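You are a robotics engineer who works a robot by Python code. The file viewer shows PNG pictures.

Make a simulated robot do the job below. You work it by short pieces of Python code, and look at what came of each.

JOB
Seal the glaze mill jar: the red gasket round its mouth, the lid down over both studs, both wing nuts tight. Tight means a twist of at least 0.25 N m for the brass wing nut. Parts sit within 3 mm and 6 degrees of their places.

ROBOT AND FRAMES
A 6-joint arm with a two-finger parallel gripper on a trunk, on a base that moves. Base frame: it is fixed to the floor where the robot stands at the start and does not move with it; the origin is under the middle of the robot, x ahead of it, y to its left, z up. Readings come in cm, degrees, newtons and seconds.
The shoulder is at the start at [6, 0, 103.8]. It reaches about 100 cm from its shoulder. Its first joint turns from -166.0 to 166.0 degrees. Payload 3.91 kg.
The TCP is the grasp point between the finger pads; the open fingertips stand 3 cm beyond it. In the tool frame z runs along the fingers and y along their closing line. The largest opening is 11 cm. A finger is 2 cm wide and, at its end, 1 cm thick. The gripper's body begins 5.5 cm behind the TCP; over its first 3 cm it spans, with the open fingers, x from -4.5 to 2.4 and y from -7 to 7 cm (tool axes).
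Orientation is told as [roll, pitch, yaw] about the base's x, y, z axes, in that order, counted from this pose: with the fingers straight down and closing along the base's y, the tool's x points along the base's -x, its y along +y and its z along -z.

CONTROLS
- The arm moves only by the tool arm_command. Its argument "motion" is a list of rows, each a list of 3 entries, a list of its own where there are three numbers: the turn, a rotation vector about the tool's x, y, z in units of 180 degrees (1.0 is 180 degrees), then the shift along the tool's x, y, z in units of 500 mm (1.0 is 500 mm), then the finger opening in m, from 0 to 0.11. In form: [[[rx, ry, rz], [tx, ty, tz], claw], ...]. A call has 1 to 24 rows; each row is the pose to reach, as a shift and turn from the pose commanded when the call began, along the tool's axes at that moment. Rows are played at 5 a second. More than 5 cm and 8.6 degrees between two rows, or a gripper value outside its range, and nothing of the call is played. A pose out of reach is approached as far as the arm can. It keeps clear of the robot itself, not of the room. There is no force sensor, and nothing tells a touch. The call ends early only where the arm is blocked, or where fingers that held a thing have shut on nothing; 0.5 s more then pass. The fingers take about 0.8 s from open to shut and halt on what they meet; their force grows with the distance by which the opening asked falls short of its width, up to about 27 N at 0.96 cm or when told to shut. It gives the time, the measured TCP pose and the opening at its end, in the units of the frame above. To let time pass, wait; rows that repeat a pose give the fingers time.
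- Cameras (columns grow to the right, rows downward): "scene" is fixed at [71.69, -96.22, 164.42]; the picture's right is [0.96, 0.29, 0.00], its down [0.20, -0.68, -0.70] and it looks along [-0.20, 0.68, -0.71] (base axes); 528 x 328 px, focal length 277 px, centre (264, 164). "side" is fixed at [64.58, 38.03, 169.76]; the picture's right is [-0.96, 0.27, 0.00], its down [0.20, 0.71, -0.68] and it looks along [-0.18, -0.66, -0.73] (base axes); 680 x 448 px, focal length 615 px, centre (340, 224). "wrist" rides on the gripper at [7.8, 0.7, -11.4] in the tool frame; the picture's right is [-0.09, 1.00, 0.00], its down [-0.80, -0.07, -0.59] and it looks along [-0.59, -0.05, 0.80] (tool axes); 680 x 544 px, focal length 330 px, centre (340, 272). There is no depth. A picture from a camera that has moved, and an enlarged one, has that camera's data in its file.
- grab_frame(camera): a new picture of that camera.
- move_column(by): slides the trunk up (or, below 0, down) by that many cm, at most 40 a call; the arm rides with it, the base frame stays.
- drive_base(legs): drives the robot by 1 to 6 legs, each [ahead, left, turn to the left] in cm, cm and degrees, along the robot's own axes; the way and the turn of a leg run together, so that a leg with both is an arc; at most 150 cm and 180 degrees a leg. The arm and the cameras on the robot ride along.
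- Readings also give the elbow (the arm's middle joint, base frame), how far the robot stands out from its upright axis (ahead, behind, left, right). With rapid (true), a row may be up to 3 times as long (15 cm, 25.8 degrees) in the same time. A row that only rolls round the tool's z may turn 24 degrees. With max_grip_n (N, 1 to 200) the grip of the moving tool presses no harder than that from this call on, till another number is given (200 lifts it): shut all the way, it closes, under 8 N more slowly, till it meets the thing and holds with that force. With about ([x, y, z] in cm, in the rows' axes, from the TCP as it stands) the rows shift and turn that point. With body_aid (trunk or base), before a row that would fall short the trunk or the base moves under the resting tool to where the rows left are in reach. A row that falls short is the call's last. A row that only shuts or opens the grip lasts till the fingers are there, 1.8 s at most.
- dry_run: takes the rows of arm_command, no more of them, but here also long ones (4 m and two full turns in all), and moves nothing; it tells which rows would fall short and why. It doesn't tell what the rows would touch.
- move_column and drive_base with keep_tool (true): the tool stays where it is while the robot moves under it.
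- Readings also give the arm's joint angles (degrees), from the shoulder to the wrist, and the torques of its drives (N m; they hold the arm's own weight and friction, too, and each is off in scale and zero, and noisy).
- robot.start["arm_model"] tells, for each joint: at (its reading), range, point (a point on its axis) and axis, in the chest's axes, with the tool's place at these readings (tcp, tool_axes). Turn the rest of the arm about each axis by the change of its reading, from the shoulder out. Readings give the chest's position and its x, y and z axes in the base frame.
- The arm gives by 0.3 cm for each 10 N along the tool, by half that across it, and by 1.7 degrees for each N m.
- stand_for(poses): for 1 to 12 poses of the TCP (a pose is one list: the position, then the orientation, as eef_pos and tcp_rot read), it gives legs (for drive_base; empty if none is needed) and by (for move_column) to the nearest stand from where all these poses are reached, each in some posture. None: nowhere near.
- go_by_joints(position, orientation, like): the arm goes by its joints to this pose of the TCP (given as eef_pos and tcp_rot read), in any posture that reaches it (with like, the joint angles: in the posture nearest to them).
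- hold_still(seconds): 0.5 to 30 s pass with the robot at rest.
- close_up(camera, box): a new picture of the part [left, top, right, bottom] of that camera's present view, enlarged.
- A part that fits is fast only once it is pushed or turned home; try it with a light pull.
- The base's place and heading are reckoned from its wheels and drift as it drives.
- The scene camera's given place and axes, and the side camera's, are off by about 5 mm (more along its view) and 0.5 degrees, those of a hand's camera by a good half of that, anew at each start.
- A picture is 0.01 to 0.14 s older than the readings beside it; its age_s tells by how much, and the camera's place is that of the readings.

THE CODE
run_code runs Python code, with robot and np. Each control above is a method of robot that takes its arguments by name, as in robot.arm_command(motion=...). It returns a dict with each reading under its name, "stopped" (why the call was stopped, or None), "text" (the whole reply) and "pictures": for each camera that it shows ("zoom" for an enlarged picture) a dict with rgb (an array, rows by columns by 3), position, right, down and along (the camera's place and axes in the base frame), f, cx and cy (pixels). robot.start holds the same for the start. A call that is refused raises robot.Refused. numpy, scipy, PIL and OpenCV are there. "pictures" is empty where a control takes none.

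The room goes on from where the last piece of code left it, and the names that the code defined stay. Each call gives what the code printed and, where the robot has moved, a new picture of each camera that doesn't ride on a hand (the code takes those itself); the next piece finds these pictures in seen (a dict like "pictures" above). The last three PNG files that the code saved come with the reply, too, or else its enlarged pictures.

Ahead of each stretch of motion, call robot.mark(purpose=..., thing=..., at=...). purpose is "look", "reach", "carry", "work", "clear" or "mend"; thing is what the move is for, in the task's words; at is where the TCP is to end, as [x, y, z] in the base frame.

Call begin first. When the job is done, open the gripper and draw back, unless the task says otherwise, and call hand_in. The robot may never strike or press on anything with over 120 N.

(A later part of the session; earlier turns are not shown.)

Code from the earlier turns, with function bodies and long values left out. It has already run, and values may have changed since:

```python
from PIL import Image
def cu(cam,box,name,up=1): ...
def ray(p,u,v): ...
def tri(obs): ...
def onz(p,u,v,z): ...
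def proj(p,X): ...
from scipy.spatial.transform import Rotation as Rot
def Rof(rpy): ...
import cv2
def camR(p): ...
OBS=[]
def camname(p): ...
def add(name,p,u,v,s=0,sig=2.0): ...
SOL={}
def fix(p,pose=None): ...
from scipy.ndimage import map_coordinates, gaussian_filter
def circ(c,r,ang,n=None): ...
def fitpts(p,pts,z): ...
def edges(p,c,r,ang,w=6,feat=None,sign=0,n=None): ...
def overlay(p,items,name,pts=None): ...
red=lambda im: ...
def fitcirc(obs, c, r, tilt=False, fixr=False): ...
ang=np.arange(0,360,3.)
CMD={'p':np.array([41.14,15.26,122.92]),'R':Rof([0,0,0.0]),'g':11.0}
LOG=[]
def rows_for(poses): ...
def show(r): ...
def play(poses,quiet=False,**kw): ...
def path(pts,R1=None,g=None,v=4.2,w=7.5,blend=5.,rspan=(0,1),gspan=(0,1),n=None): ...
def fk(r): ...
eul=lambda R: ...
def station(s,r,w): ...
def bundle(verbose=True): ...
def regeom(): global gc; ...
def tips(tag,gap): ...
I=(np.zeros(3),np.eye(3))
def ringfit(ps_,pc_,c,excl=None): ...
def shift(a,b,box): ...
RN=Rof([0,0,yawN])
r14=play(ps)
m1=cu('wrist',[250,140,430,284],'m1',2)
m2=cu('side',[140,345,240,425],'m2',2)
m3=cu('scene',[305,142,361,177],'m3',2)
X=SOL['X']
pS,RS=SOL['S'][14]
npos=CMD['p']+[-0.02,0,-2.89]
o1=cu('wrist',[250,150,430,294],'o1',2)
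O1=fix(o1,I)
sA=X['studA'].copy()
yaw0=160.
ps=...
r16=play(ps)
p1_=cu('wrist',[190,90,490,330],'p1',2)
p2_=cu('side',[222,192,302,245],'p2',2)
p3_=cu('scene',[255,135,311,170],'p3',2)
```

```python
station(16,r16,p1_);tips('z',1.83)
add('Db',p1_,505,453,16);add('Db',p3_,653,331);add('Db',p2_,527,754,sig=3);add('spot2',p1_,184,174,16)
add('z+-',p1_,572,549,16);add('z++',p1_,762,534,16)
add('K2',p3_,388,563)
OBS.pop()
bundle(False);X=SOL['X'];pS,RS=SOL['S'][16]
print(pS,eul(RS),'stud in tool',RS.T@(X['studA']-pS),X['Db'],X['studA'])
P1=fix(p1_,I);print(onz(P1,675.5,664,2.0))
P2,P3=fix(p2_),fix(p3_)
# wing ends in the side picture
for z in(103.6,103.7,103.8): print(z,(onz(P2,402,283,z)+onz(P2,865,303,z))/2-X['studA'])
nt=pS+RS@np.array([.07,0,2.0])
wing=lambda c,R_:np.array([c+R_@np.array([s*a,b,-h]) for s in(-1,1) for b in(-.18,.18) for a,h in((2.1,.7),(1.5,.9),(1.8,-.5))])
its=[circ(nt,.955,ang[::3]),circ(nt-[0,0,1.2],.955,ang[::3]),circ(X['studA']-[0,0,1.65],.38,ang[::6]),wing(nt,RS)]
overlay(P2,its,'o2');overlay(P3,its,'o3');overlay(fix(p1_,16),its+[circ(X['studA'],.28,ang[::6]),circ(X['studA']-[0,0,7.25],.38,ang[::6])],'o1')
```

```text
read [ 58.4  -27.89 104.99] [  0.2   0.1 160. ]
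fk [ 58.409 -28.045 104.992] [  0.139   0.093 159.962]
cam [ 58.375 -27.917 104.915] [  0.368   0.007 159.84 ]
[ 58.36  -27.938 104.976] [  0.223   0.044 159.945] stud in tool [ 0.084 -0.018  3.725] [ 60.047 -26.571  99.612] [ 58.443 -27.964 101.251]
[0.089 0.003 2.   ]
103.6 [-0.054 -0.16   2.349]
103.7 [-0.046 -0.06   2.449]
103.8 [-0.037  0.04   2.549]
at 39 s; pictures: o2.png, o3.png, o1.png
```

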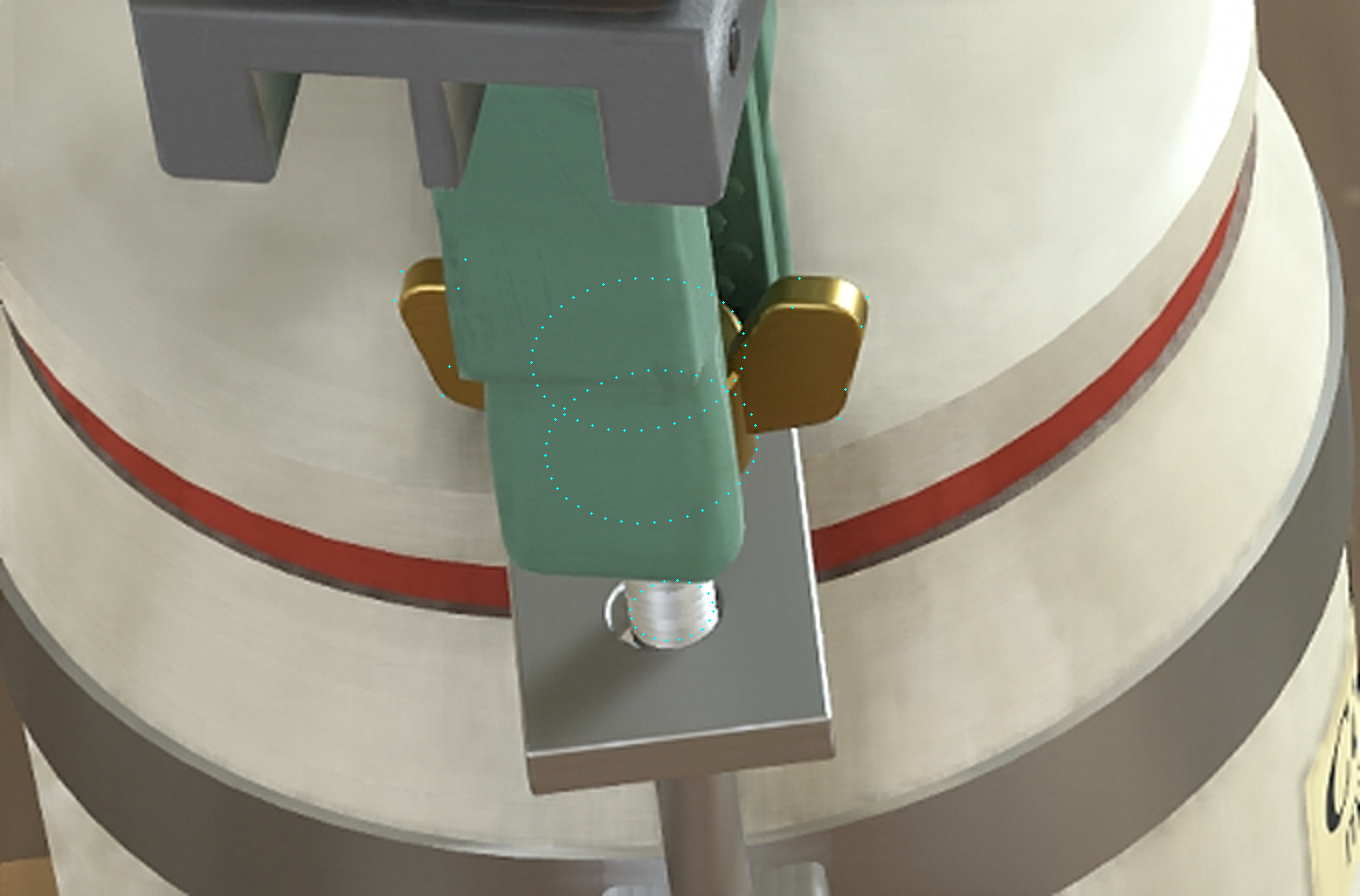

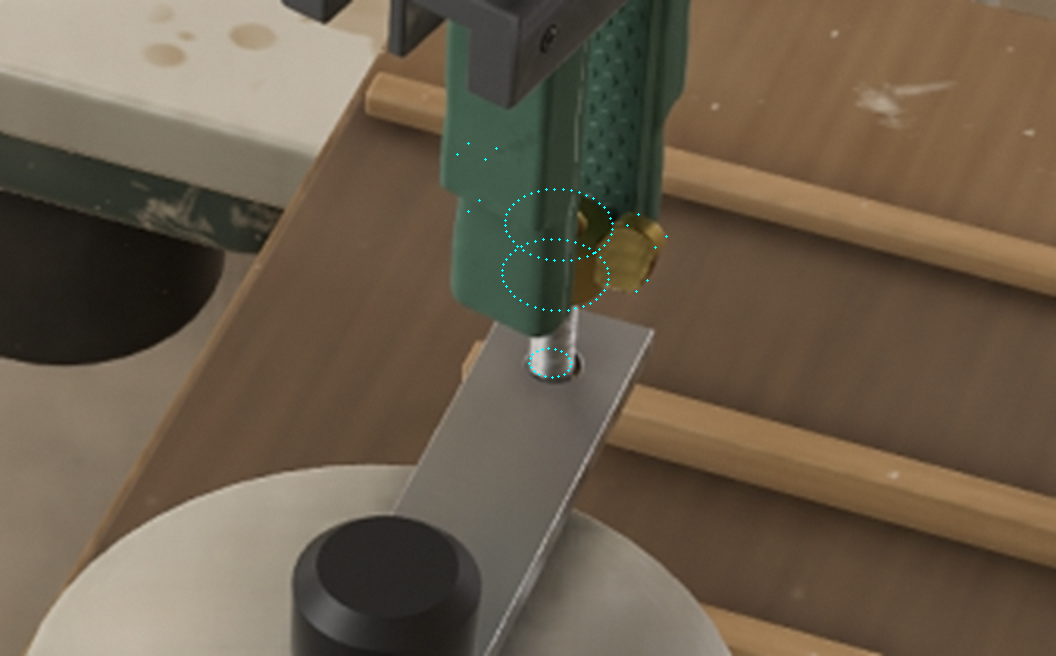

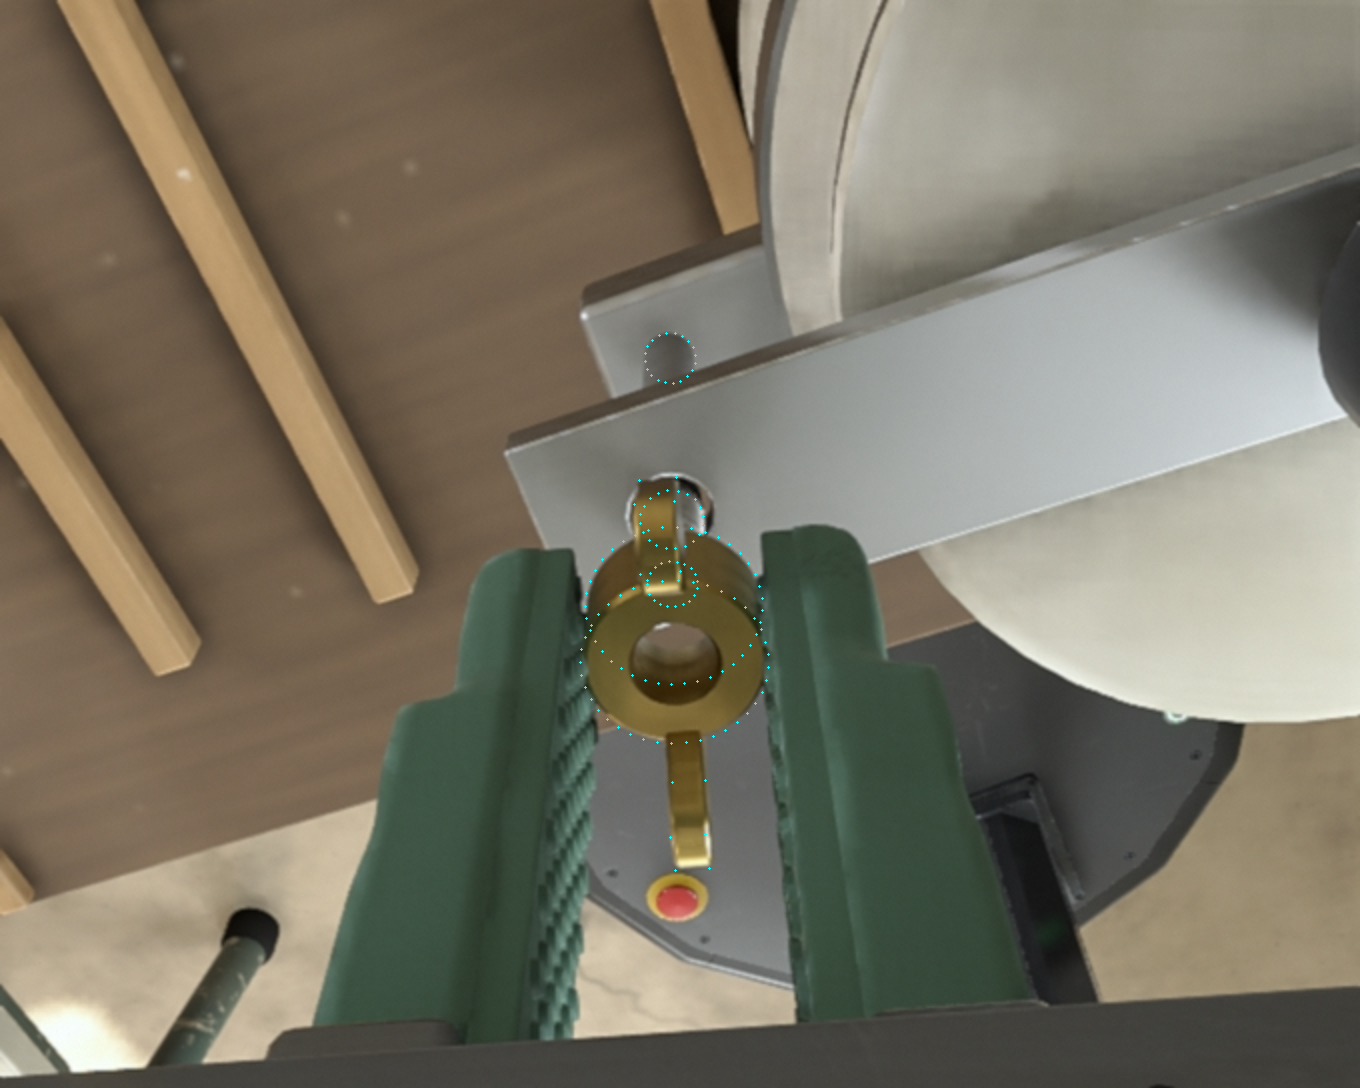

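```python
def snap(cam,box,up=1):
    p=robot.close_up(camera=cam,box=box)['pictures']['zoom']
    if up!=1:
        p=dict(p);im=Image.fromarray(p['rgb']);p['rgb']=np.array(im.resize((im.width*up,im.height*up),Image.BICUBIC));p['f']*=up;p['cx']*=up;p['cy']*=up
    return p
class Tracker:
    def __init__(s,cs,cc,p0):
        s.bs=[cs[0]-56,cs[1]-37,cs[0]+56,cs[1]+37];s.bc=[cc[0]-44,cc[1]-27,cc[0]+44,cc[1]+27]
        s.a=snap('side',s.bs);s.b=snap('scene',s.bc);s.p0=np.array(p0)
    def sh(s,a,b,h):
        H,W=a['rgb'].shape[:2];T=a['rgb'][H//2-h:H//2+h,W//2-h:W//2+h]
        R_=cv2.matchTemplate(b['rgb'],T,cv2.TM_CCOEFF_NORMED);_,mx,_,(u,v)=cv2.minMaxLoc(R_)
        f=lambda a,b,c:0.5*(a-c)/(a-2*b+c)
        return u-(W//2-h)+f(*R_[v,u-1:u+2]),v-(H//2-h)+f(*R_[v-1:v+2,u]),mx
    def __call__(s):
        A=[];B=[];ms=[]
        for ref,cam,box,h,off in((s.a,'side',s.bs,95,[0,8,20.5]),(s.b,'scene',s.bc,48,[0,-4,20.5])):
            du,dv,m=s.sh(ref,snap(cam,box),h);p=fix(ref);W=s.p0+off;ms.append(round(m,2))
            Jm=np.stack([(proj(p,W+e*.5-[0,0,.8])-proj(p,W-e*.5-[0,0,.8])) for e in np.eye(3)],1)
            A.append(Jm);B+=[du,dv]
        d=np.linalg.lstsq(np.vstack(A),np.array(B),rcond=None)[0]
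        print('  track',s.p0+d,'lag z',round((s.p0+d-CMD['p'])[2],2),ms);return s.p0+d
TA=Tracker((254,135),(285,89),pS)
Image.fromarray(TA.a['rgb']).save('ta.png');Image.fromarray(TA.b['rgb']).save('tb.png')
r=play(path([CMD['p']+[0.02,0,-1.1]],v=.35));t=TA()
for i in range(3):
    if t[2]-CMD['p'][2]>.12: break
    r=play(path([CMD['p']+[0,0,-.3]],v=.2));t=TA()
p1b=cu('wrist',[250,150,430,294],'p1',2)
```

```text
t 40.5 pos [58.34, -28.04, 103.88] rot [0.1, 0.1, 160.0] gap 1.83 stopped None
  cmd [ 58.461 -27.959 103.9  ] [  0.   0. 160.] q [2.1, 28.4, 0.0, 86.4, -0.2, 65.2, -161.7] tq [0.74, -17.0, -0.09, -8.08, -1.02, -0.17, -0.01]
  track [ 58.393 -27.951 103.805] lag z -0.1 [0.76, 0.93]
t 41.2 pos [58.43, -27.97, 103.63] rot [0.2, 0.1, 159.9] gap 1.83 stopped None
  cmd [ 58.461 -27.959 103.6  ] [  0.   0. 160.] q [2.0, 28.5, 0.0, 86.7, -0.2, 64.6, -161.5] tq [-0.5, -17.25, 0.29, -8.35, -0.83, -0.11, 0.02]
  track [ 58.352 -27.876 103.482] lag z -0.12 [0.71, 0.9]
t 41.9 pos [58.4, -28.01, 103.43] rot [0.1, 0.1, 160.0] gap 1.83 stopped None
  cmd [ 58.461 -27.959 103.3  ] [  0.   0. 160.] q [2.0, 28.7, 0.0, 86.8, -0.2, 64.4, -161.6] tq [1.13, -16.1, 0.01, -8.39, -1.07, -0.11, -0.03]
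  track [ 58.373 -27.86  103.241] lag z -0.06 [0.68, 0.89]
t 42.5 pos [58.39, -28.0, 103.43] rot [0.1, 0.2, 160.0] gap 1.83 stopped None
  cmd [ 58.461 -27.959 103.   ] [  0.   0. 160.] q [2.0, 28.8, 0.0, 86.8, -0.2, 64.3, -161.6] tq [0.75, -12.51, 0.24, -5.31, -0.65, -0.25, -0.03]
  track [ 58.363 -27.857 103.247] lag z 0.25 [0.68, 0.9]
p1 (1088, 1360, 3) 2489.6 680.0 921.8
at 43 s; pictures: scene, side, ta.png, tb.png, p1.png
```

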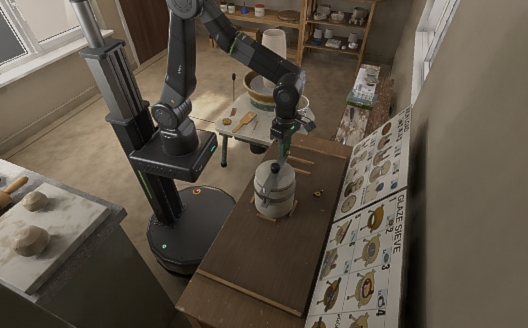

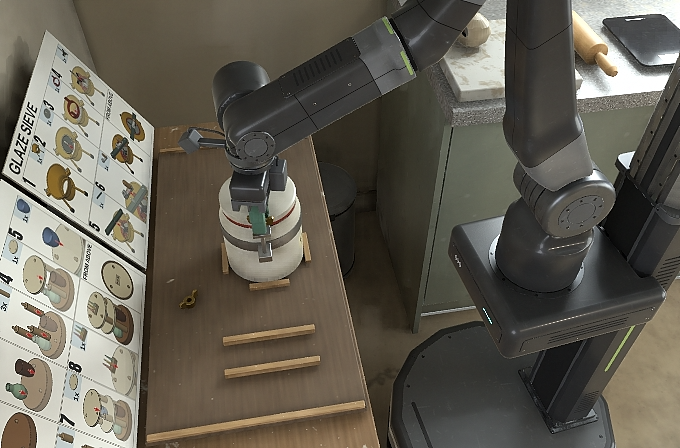

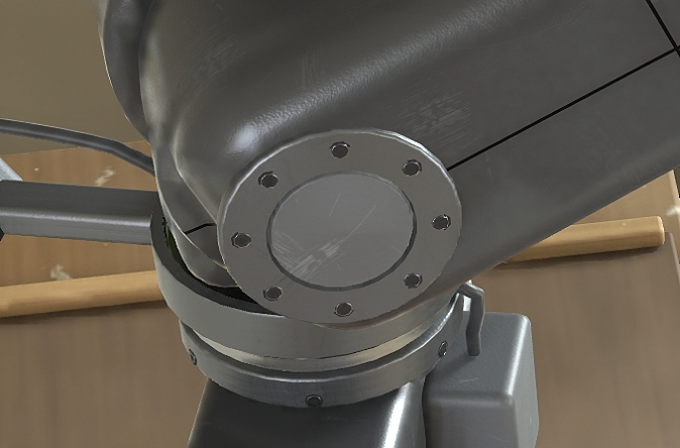

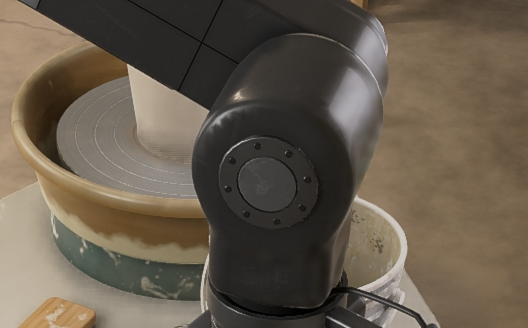

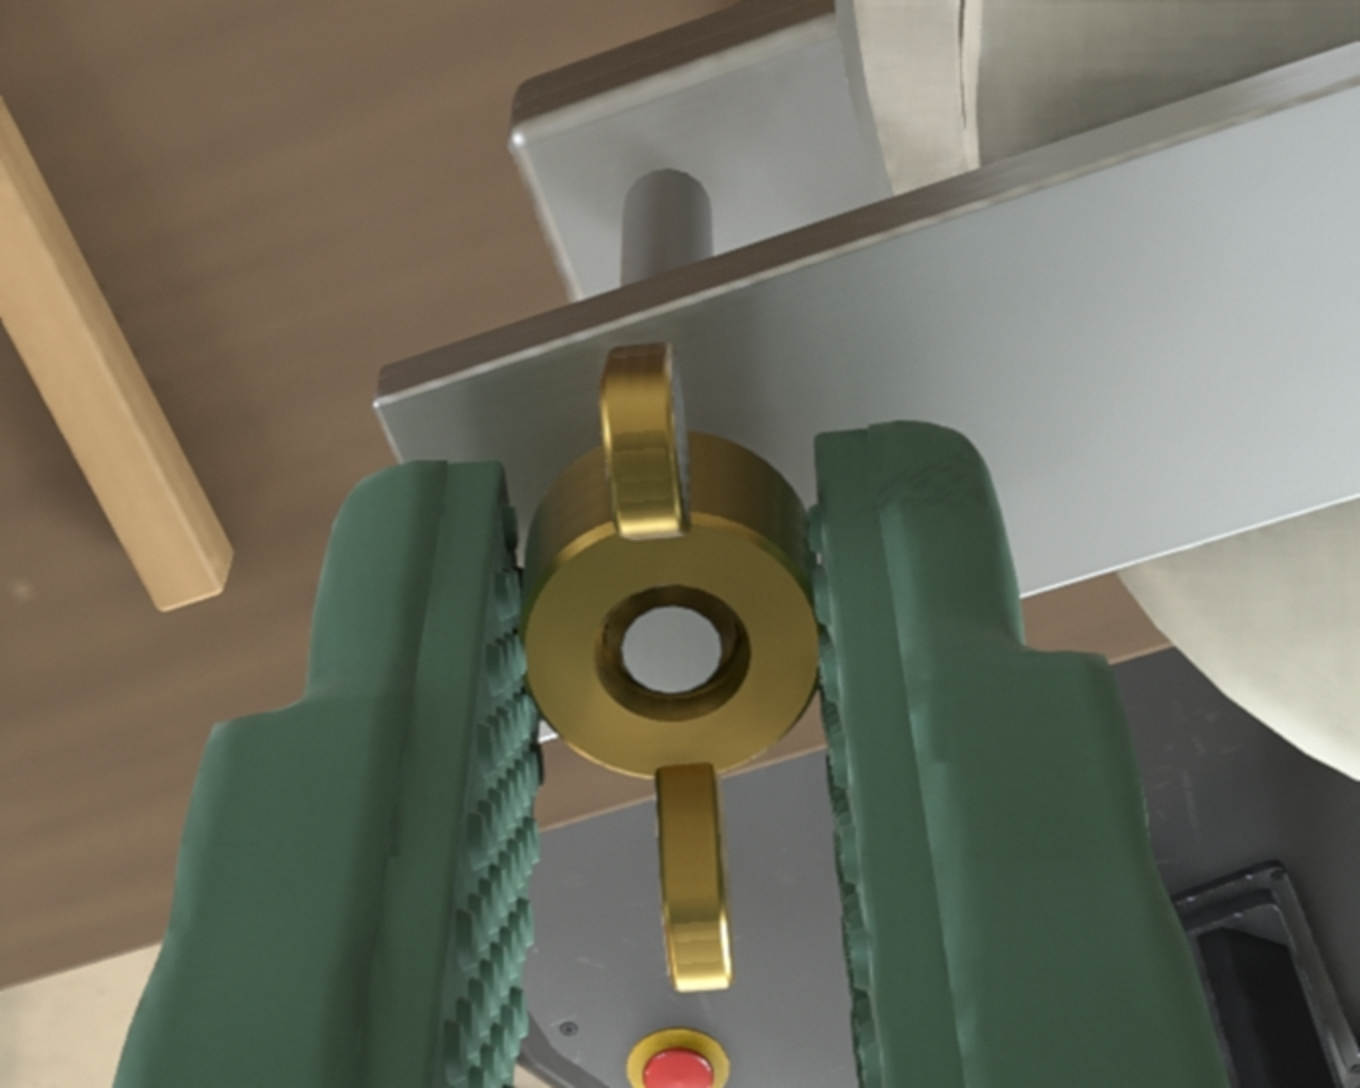

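```python
TA=Tracker((255,147),(286,98),[58.39,-27.96,103.3])
def roll(deg,step=22.,dz=0.,g=None,quiet=False,pre=[],post=[]):
    # deg>0: clockwise seen from above
    n=int(np.ceil(abs(deg)/step));g=CMD['g'] if g is None else g
    rows=[[[0,0,0],[0,0,0],a/100] for a in pre]+[[[0,0,deg*(i+1)/n/180],[0,0,dz*(i+1)/n/50],g/100] for i in range(n)]
    rows+=[[rows[-1][0],rows[-1][1],a/100] for a in post]
    r=robot.arm_command(motion=rows)
    CMD.update(p=CMD['p']+CMD['R'][:,2]*dz,R=CMD['R']@Rot.from_rotvec([0,0,np.radians(deg)]).as_matrix(),g=rows[-1][2]*100);LOG.append(r)
    if not quiet: show(r)
    if r['stopped']: print(r['text'])
    return r
def nutangle(save=None):
    p=snap('wrist',[250,150,430,294],2)
    if save: Image.fromarray(p['rgb']).save(save+'.png')
    im=p['rgb'].astype(float);m=((im[...,0]>im[...,1]*.98)&(im[...,2]<im[...,1]*.62)&(im[...,0]>35)).astype(float)
    q=fix(p,I);A=np.arange(-90,90,.5);sc_=[]
    for a in A:
        c,s=np.cos(np.radians(a)),np.sin(np.radians(a))
        W=np.array([[.06+k*r_*c-b*s,k*r_*s+b*c,1.3] for k in(-1,1) for r_ in(1.5,1.7,1.9) for b in np.linspace(-.25,.25,11)]);uv=proj(q,W)
        sc_.append(map_coordinates(m,[uv[:,1],uv[:,0]],order=1).mean())
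    sc_=gaussian_filter(np.array(sc_),4,mode='wrap');a=A[sc_.argmax()];print('  nut angle in hand',a,round(sc_.max(),2));return a
nutangle()
robot.mark(purpose='work',thing='brass wing nut',at=[float(sA[0]),float(sA[1]),102.8])
r=roll(120,20);t=TA();nutangle('p1')
p2b=cu('side',[222,192,302,245],'p2',2)
```

```text
nut angle in hand -1.5 0.7
t 44.4 pos [58.46, -27.95, 103.32] rot [0.0, -0.2, 40.1] gap 1.83 stopped None
  cmd [ 58.461 -27.959 103.   ] [ 0.  0. 40.] q [2.2, 28.8, 0.0, 86.7, 0.1, 64.3, -42.0] tq [0.65, -12.77, -0.04, -5.15, -0.8, 0.32, 0.04]
  track [ 58.361 -28.165 103.248] lag z 0.25 [0.92, 0.97]
  nut angle in hand -1.5 0.69
p2 (896, 1360, 3) 10404.4 1998.6 541.0
at 44 s; pictures: scene, side, p1.png, p2.png
```

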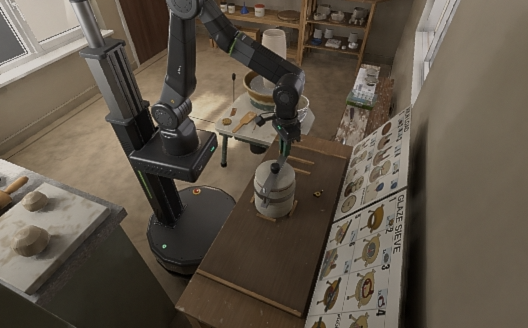

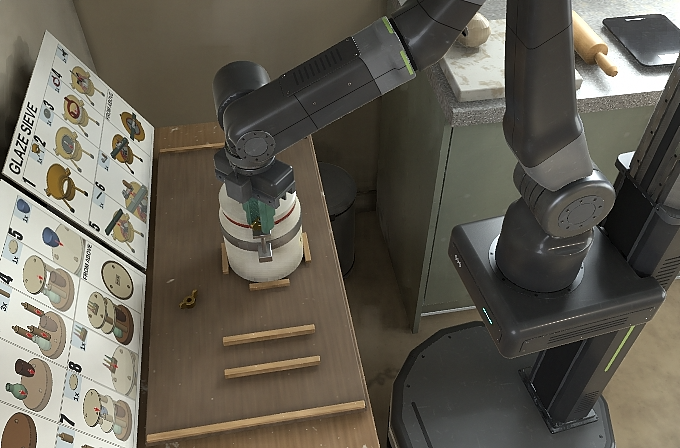

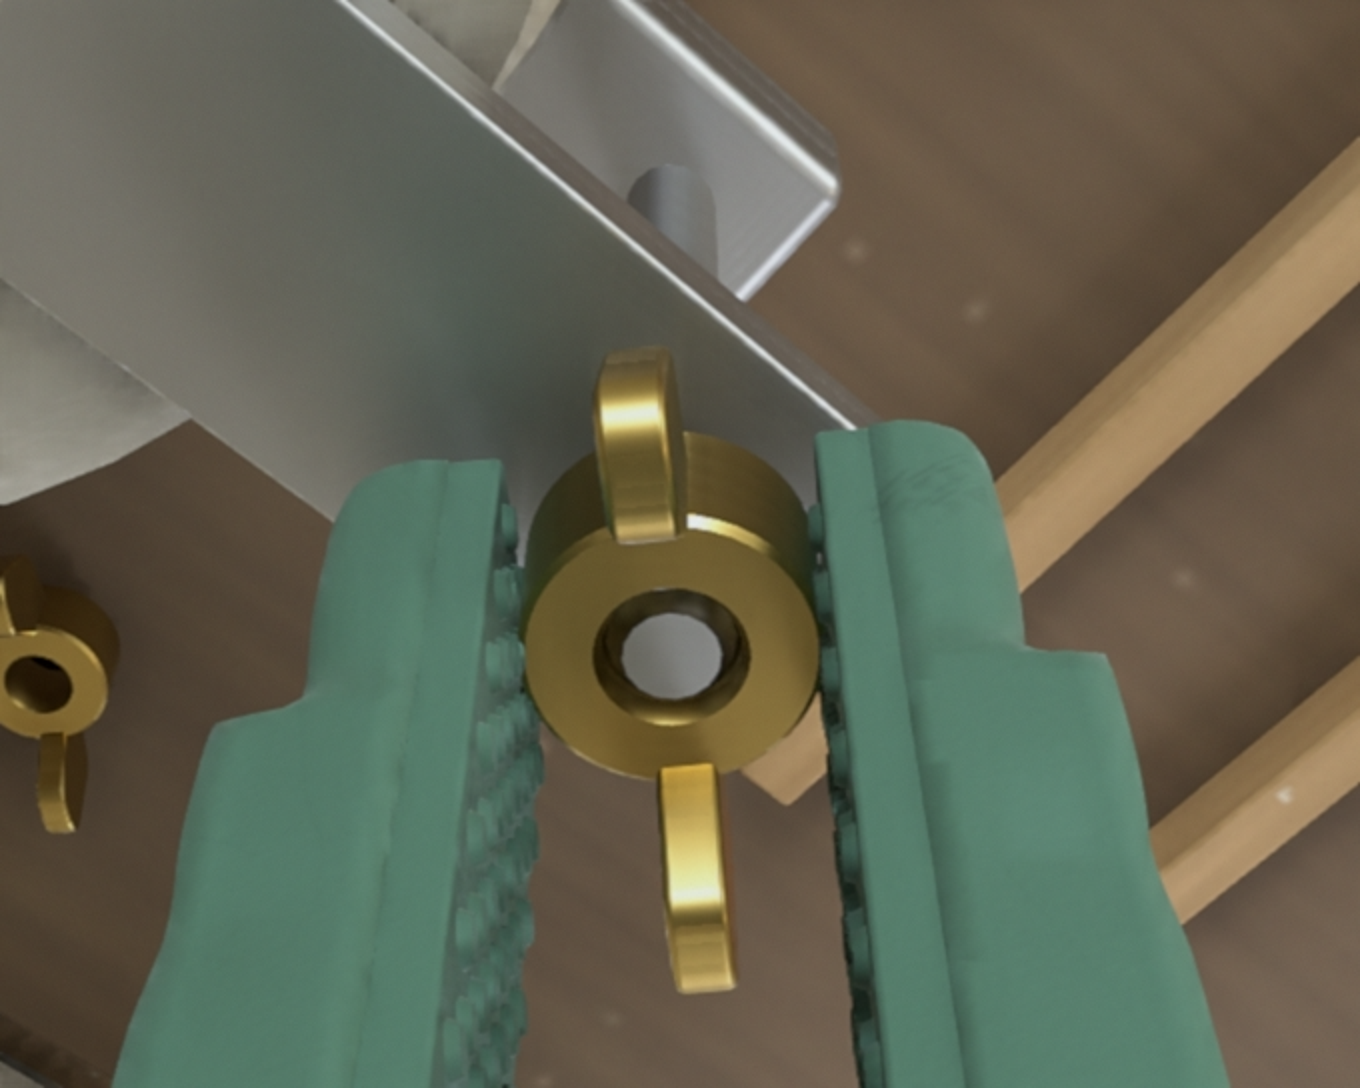

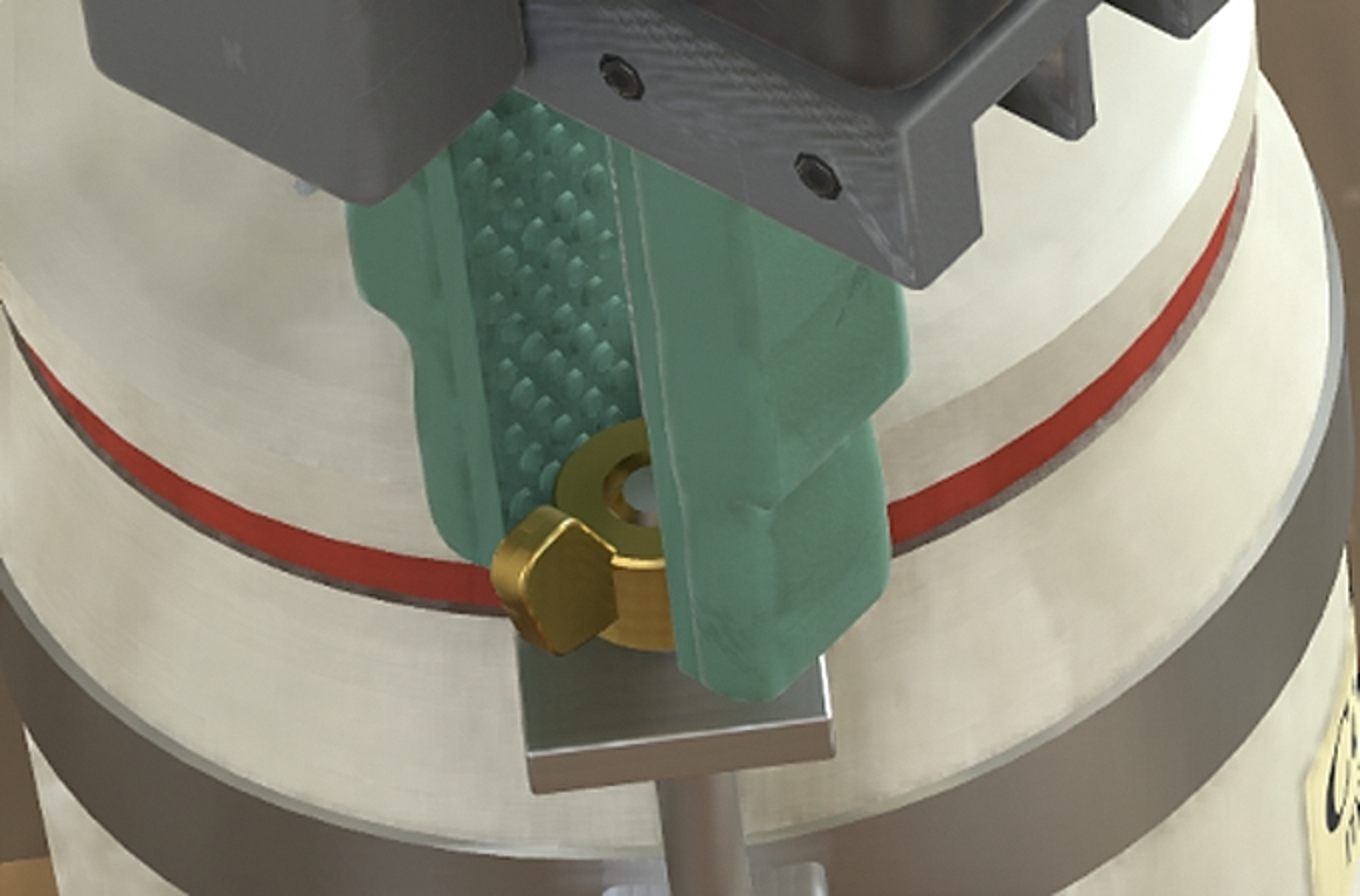

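```python
r=roll(104,21,dz=0);t=TA();a=nutangle('p1')
if abs(r['joint torques'][6])<.2 and abs(a+1.5)<4:
    r=roll(104,21,dz=0);t=TA();a=nutangle('p2')
p2b=cu('side',[222,192,302,245],'p3',2)
```

```text
t 45.8 pos [58.45, -27.98, 103.28] rot [0.0, -0.1, -63.8] gap 1.83 stopped None
  cmd [ 58.461 -27.959 103.   ] [  0.   0. -64.] q [2.0, 28.9, 0.0, 86.7, -0.1, 64.3, 62.1] tq [-0.86, -13.99, 0.2, -5.27, -0.23, -0.05, 0.06]
  track [ 58.461 -28.045 103.202] lag z 0.2 [0.96, 0.95]
  nut angle in hand -1.0 0.73
t 47.2 pos [58.39, -28.08, 103.28] rot [0.0, -0.1, -167.9] gap 1.83 stopped None
  cmd [ 58.461 -27.959 103.   ] [   0.    0. -168.] q [2.1, 28.9, 0.0, 86.7, -0.1, 64.3, 166.1] tq [0.62, -13.73, 0.3, -5.61, -0.65, -0.23, 0.01]
  track [ 58.467 -28.064 103.154] lag z 0.15 [0.95, 0.95]
  nut angle in hand -2.5 0.7
p3 (896, 1360, 3) 10404.4 1998.6 541.0
at 47 s; pictures: scene, side, p1.png, p2.png, p3.png
```

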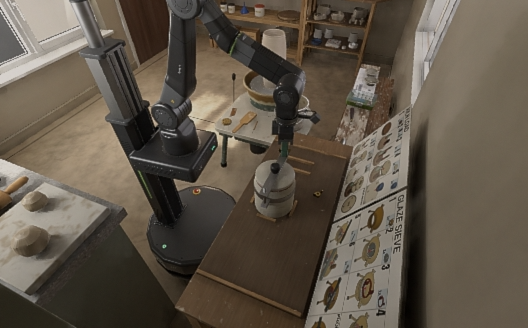

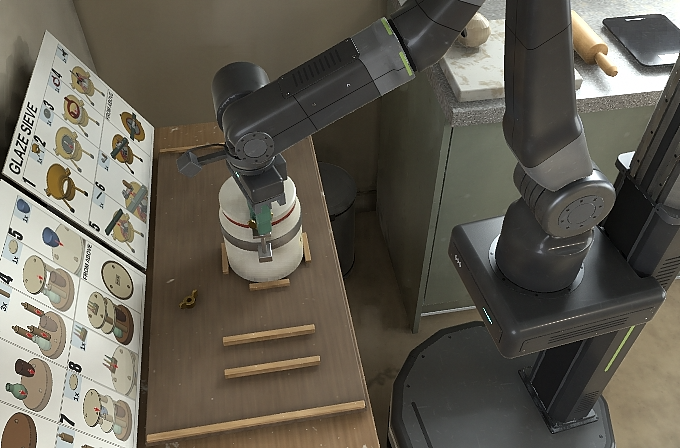

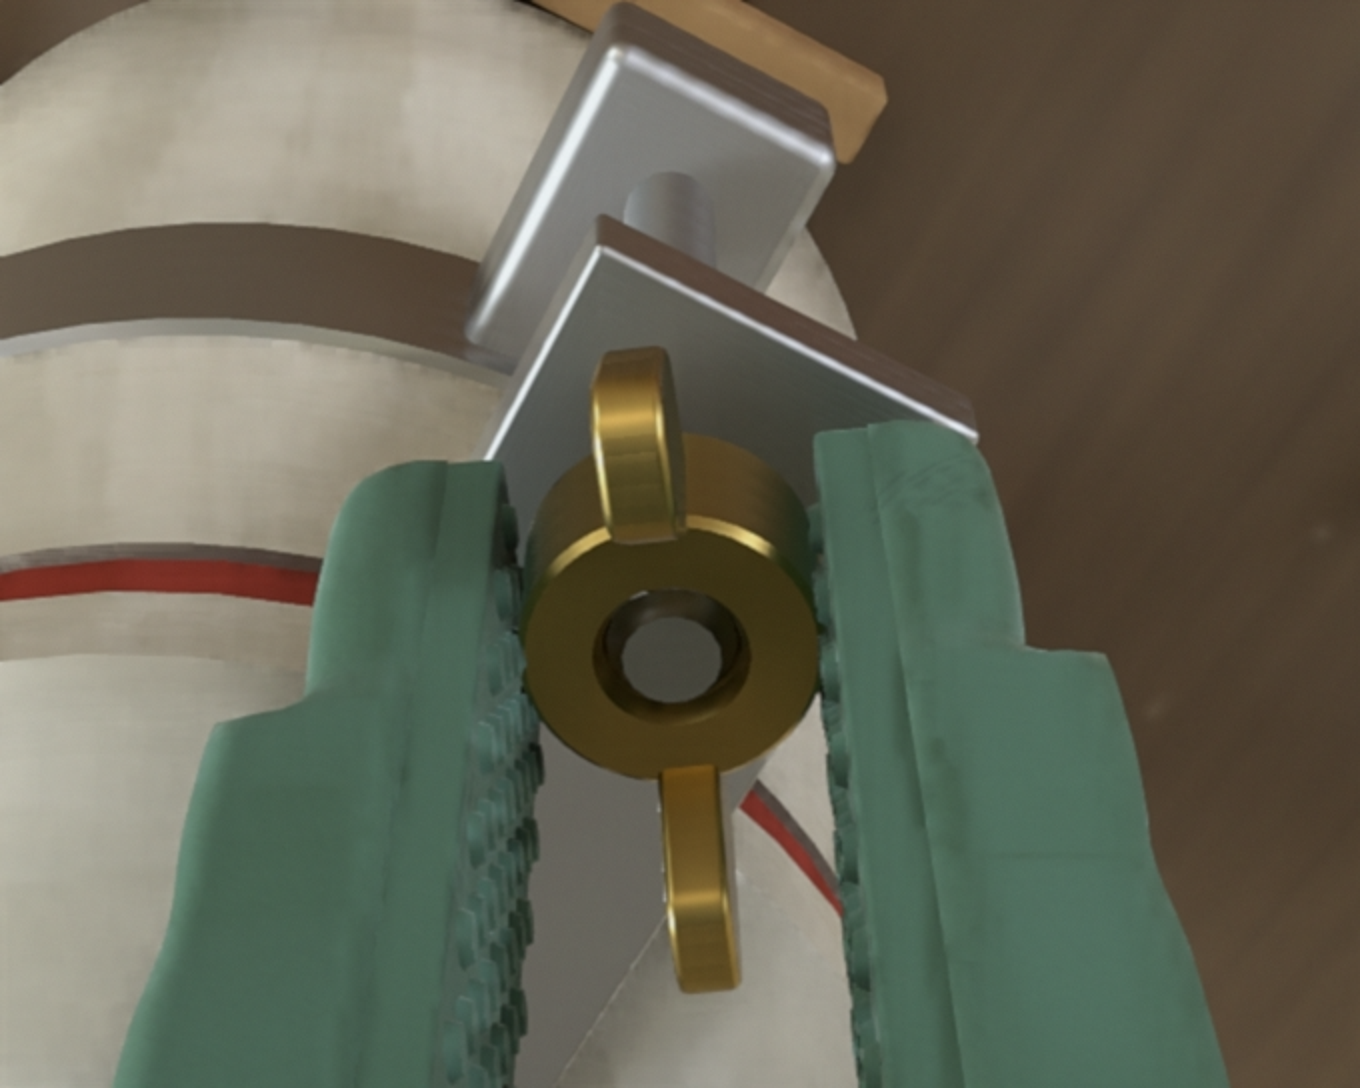

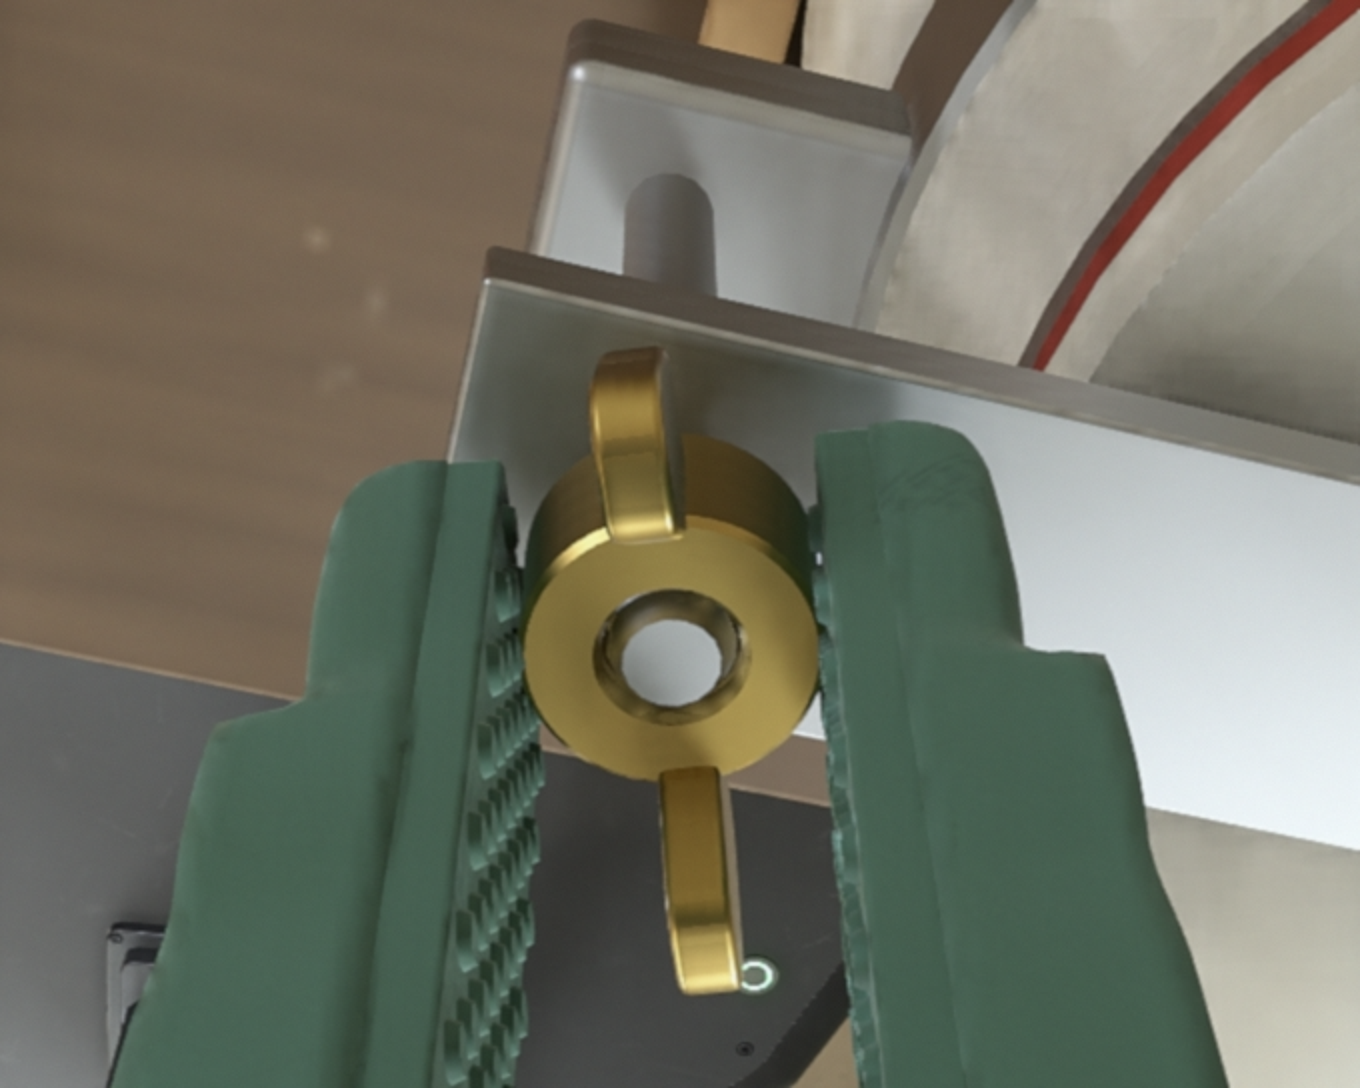

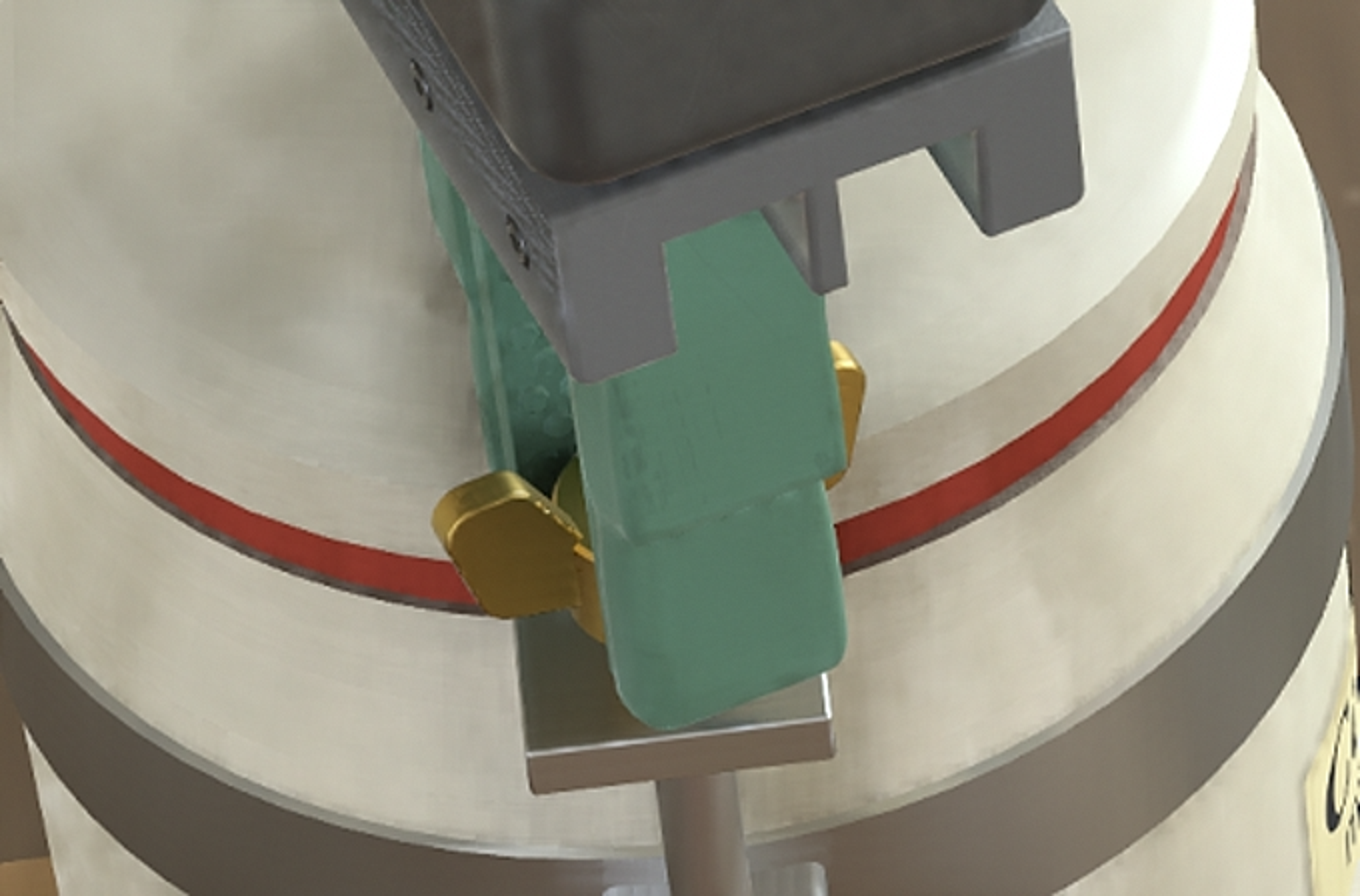

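```python
def rewind(deg,up=0.,opening=5.4,close=True):
    n=int(np.ceil(deg/23.9));t=[0,0,-up/50]
    rows=([[[0,0,0],t,opening/100]] if abs(up)>1e-3 else [])+[[[0,0,0],t,opening/100]]
    if abs(up)>1e-3: rows[0][2]=0.
    rows+=[[[0,0,-deg*(i+1)/n/180],t,opening/100] for i in range(n)]
    if close: rows+=[[rows[-1][0],t,0.]]
    r=robot.arm_command(motion=rows)
    CMD.update(p=CMD['p']-CMD['R'][:,2]*up,R=CMD['R']@Rot.from_rotvec([0,0,np.radians(-deg)]).as_matrix(),g=rows[-1][2]*100);LOG.append(r);show(r)
    if r['stopped']: print(r['text'])
    return r
r=rewind(332,up=.2,close=False);t=TA();a=nutangle('p1')
q2=cu('side',[222,192,302,245],'p2',2)
q3=cu('scene',[255,135,311,170],'p3',2)
```

```text
t 51.3 pos [58.52, -28.01, 103.08] rot [0.3, -0.3, 164.2] gap 5.37 stopped None
  cmd [ 58.461 -27.959 103.2  ] [  0.   0. 164.] q [2.1, 29.1, 0.0, 86.6, -0.1, 64.5, -165.9] tq [0.12, -16.77, 0.17, -8.15, -0.74, 0.0, -0.01]
  track [ 58.571 -28.018 103.011] lag z -0.19 [0.93, 0.92]
  nut angle in hand -29.0 0.81
p2 (896, 1360, 3) 10404.4 1998.6 541.0
p3 (656, 1056, 3) 5192.8 171.8 543.6
at 51 s; pictures: scene, side, p1.png, p2.png, p3.png
```

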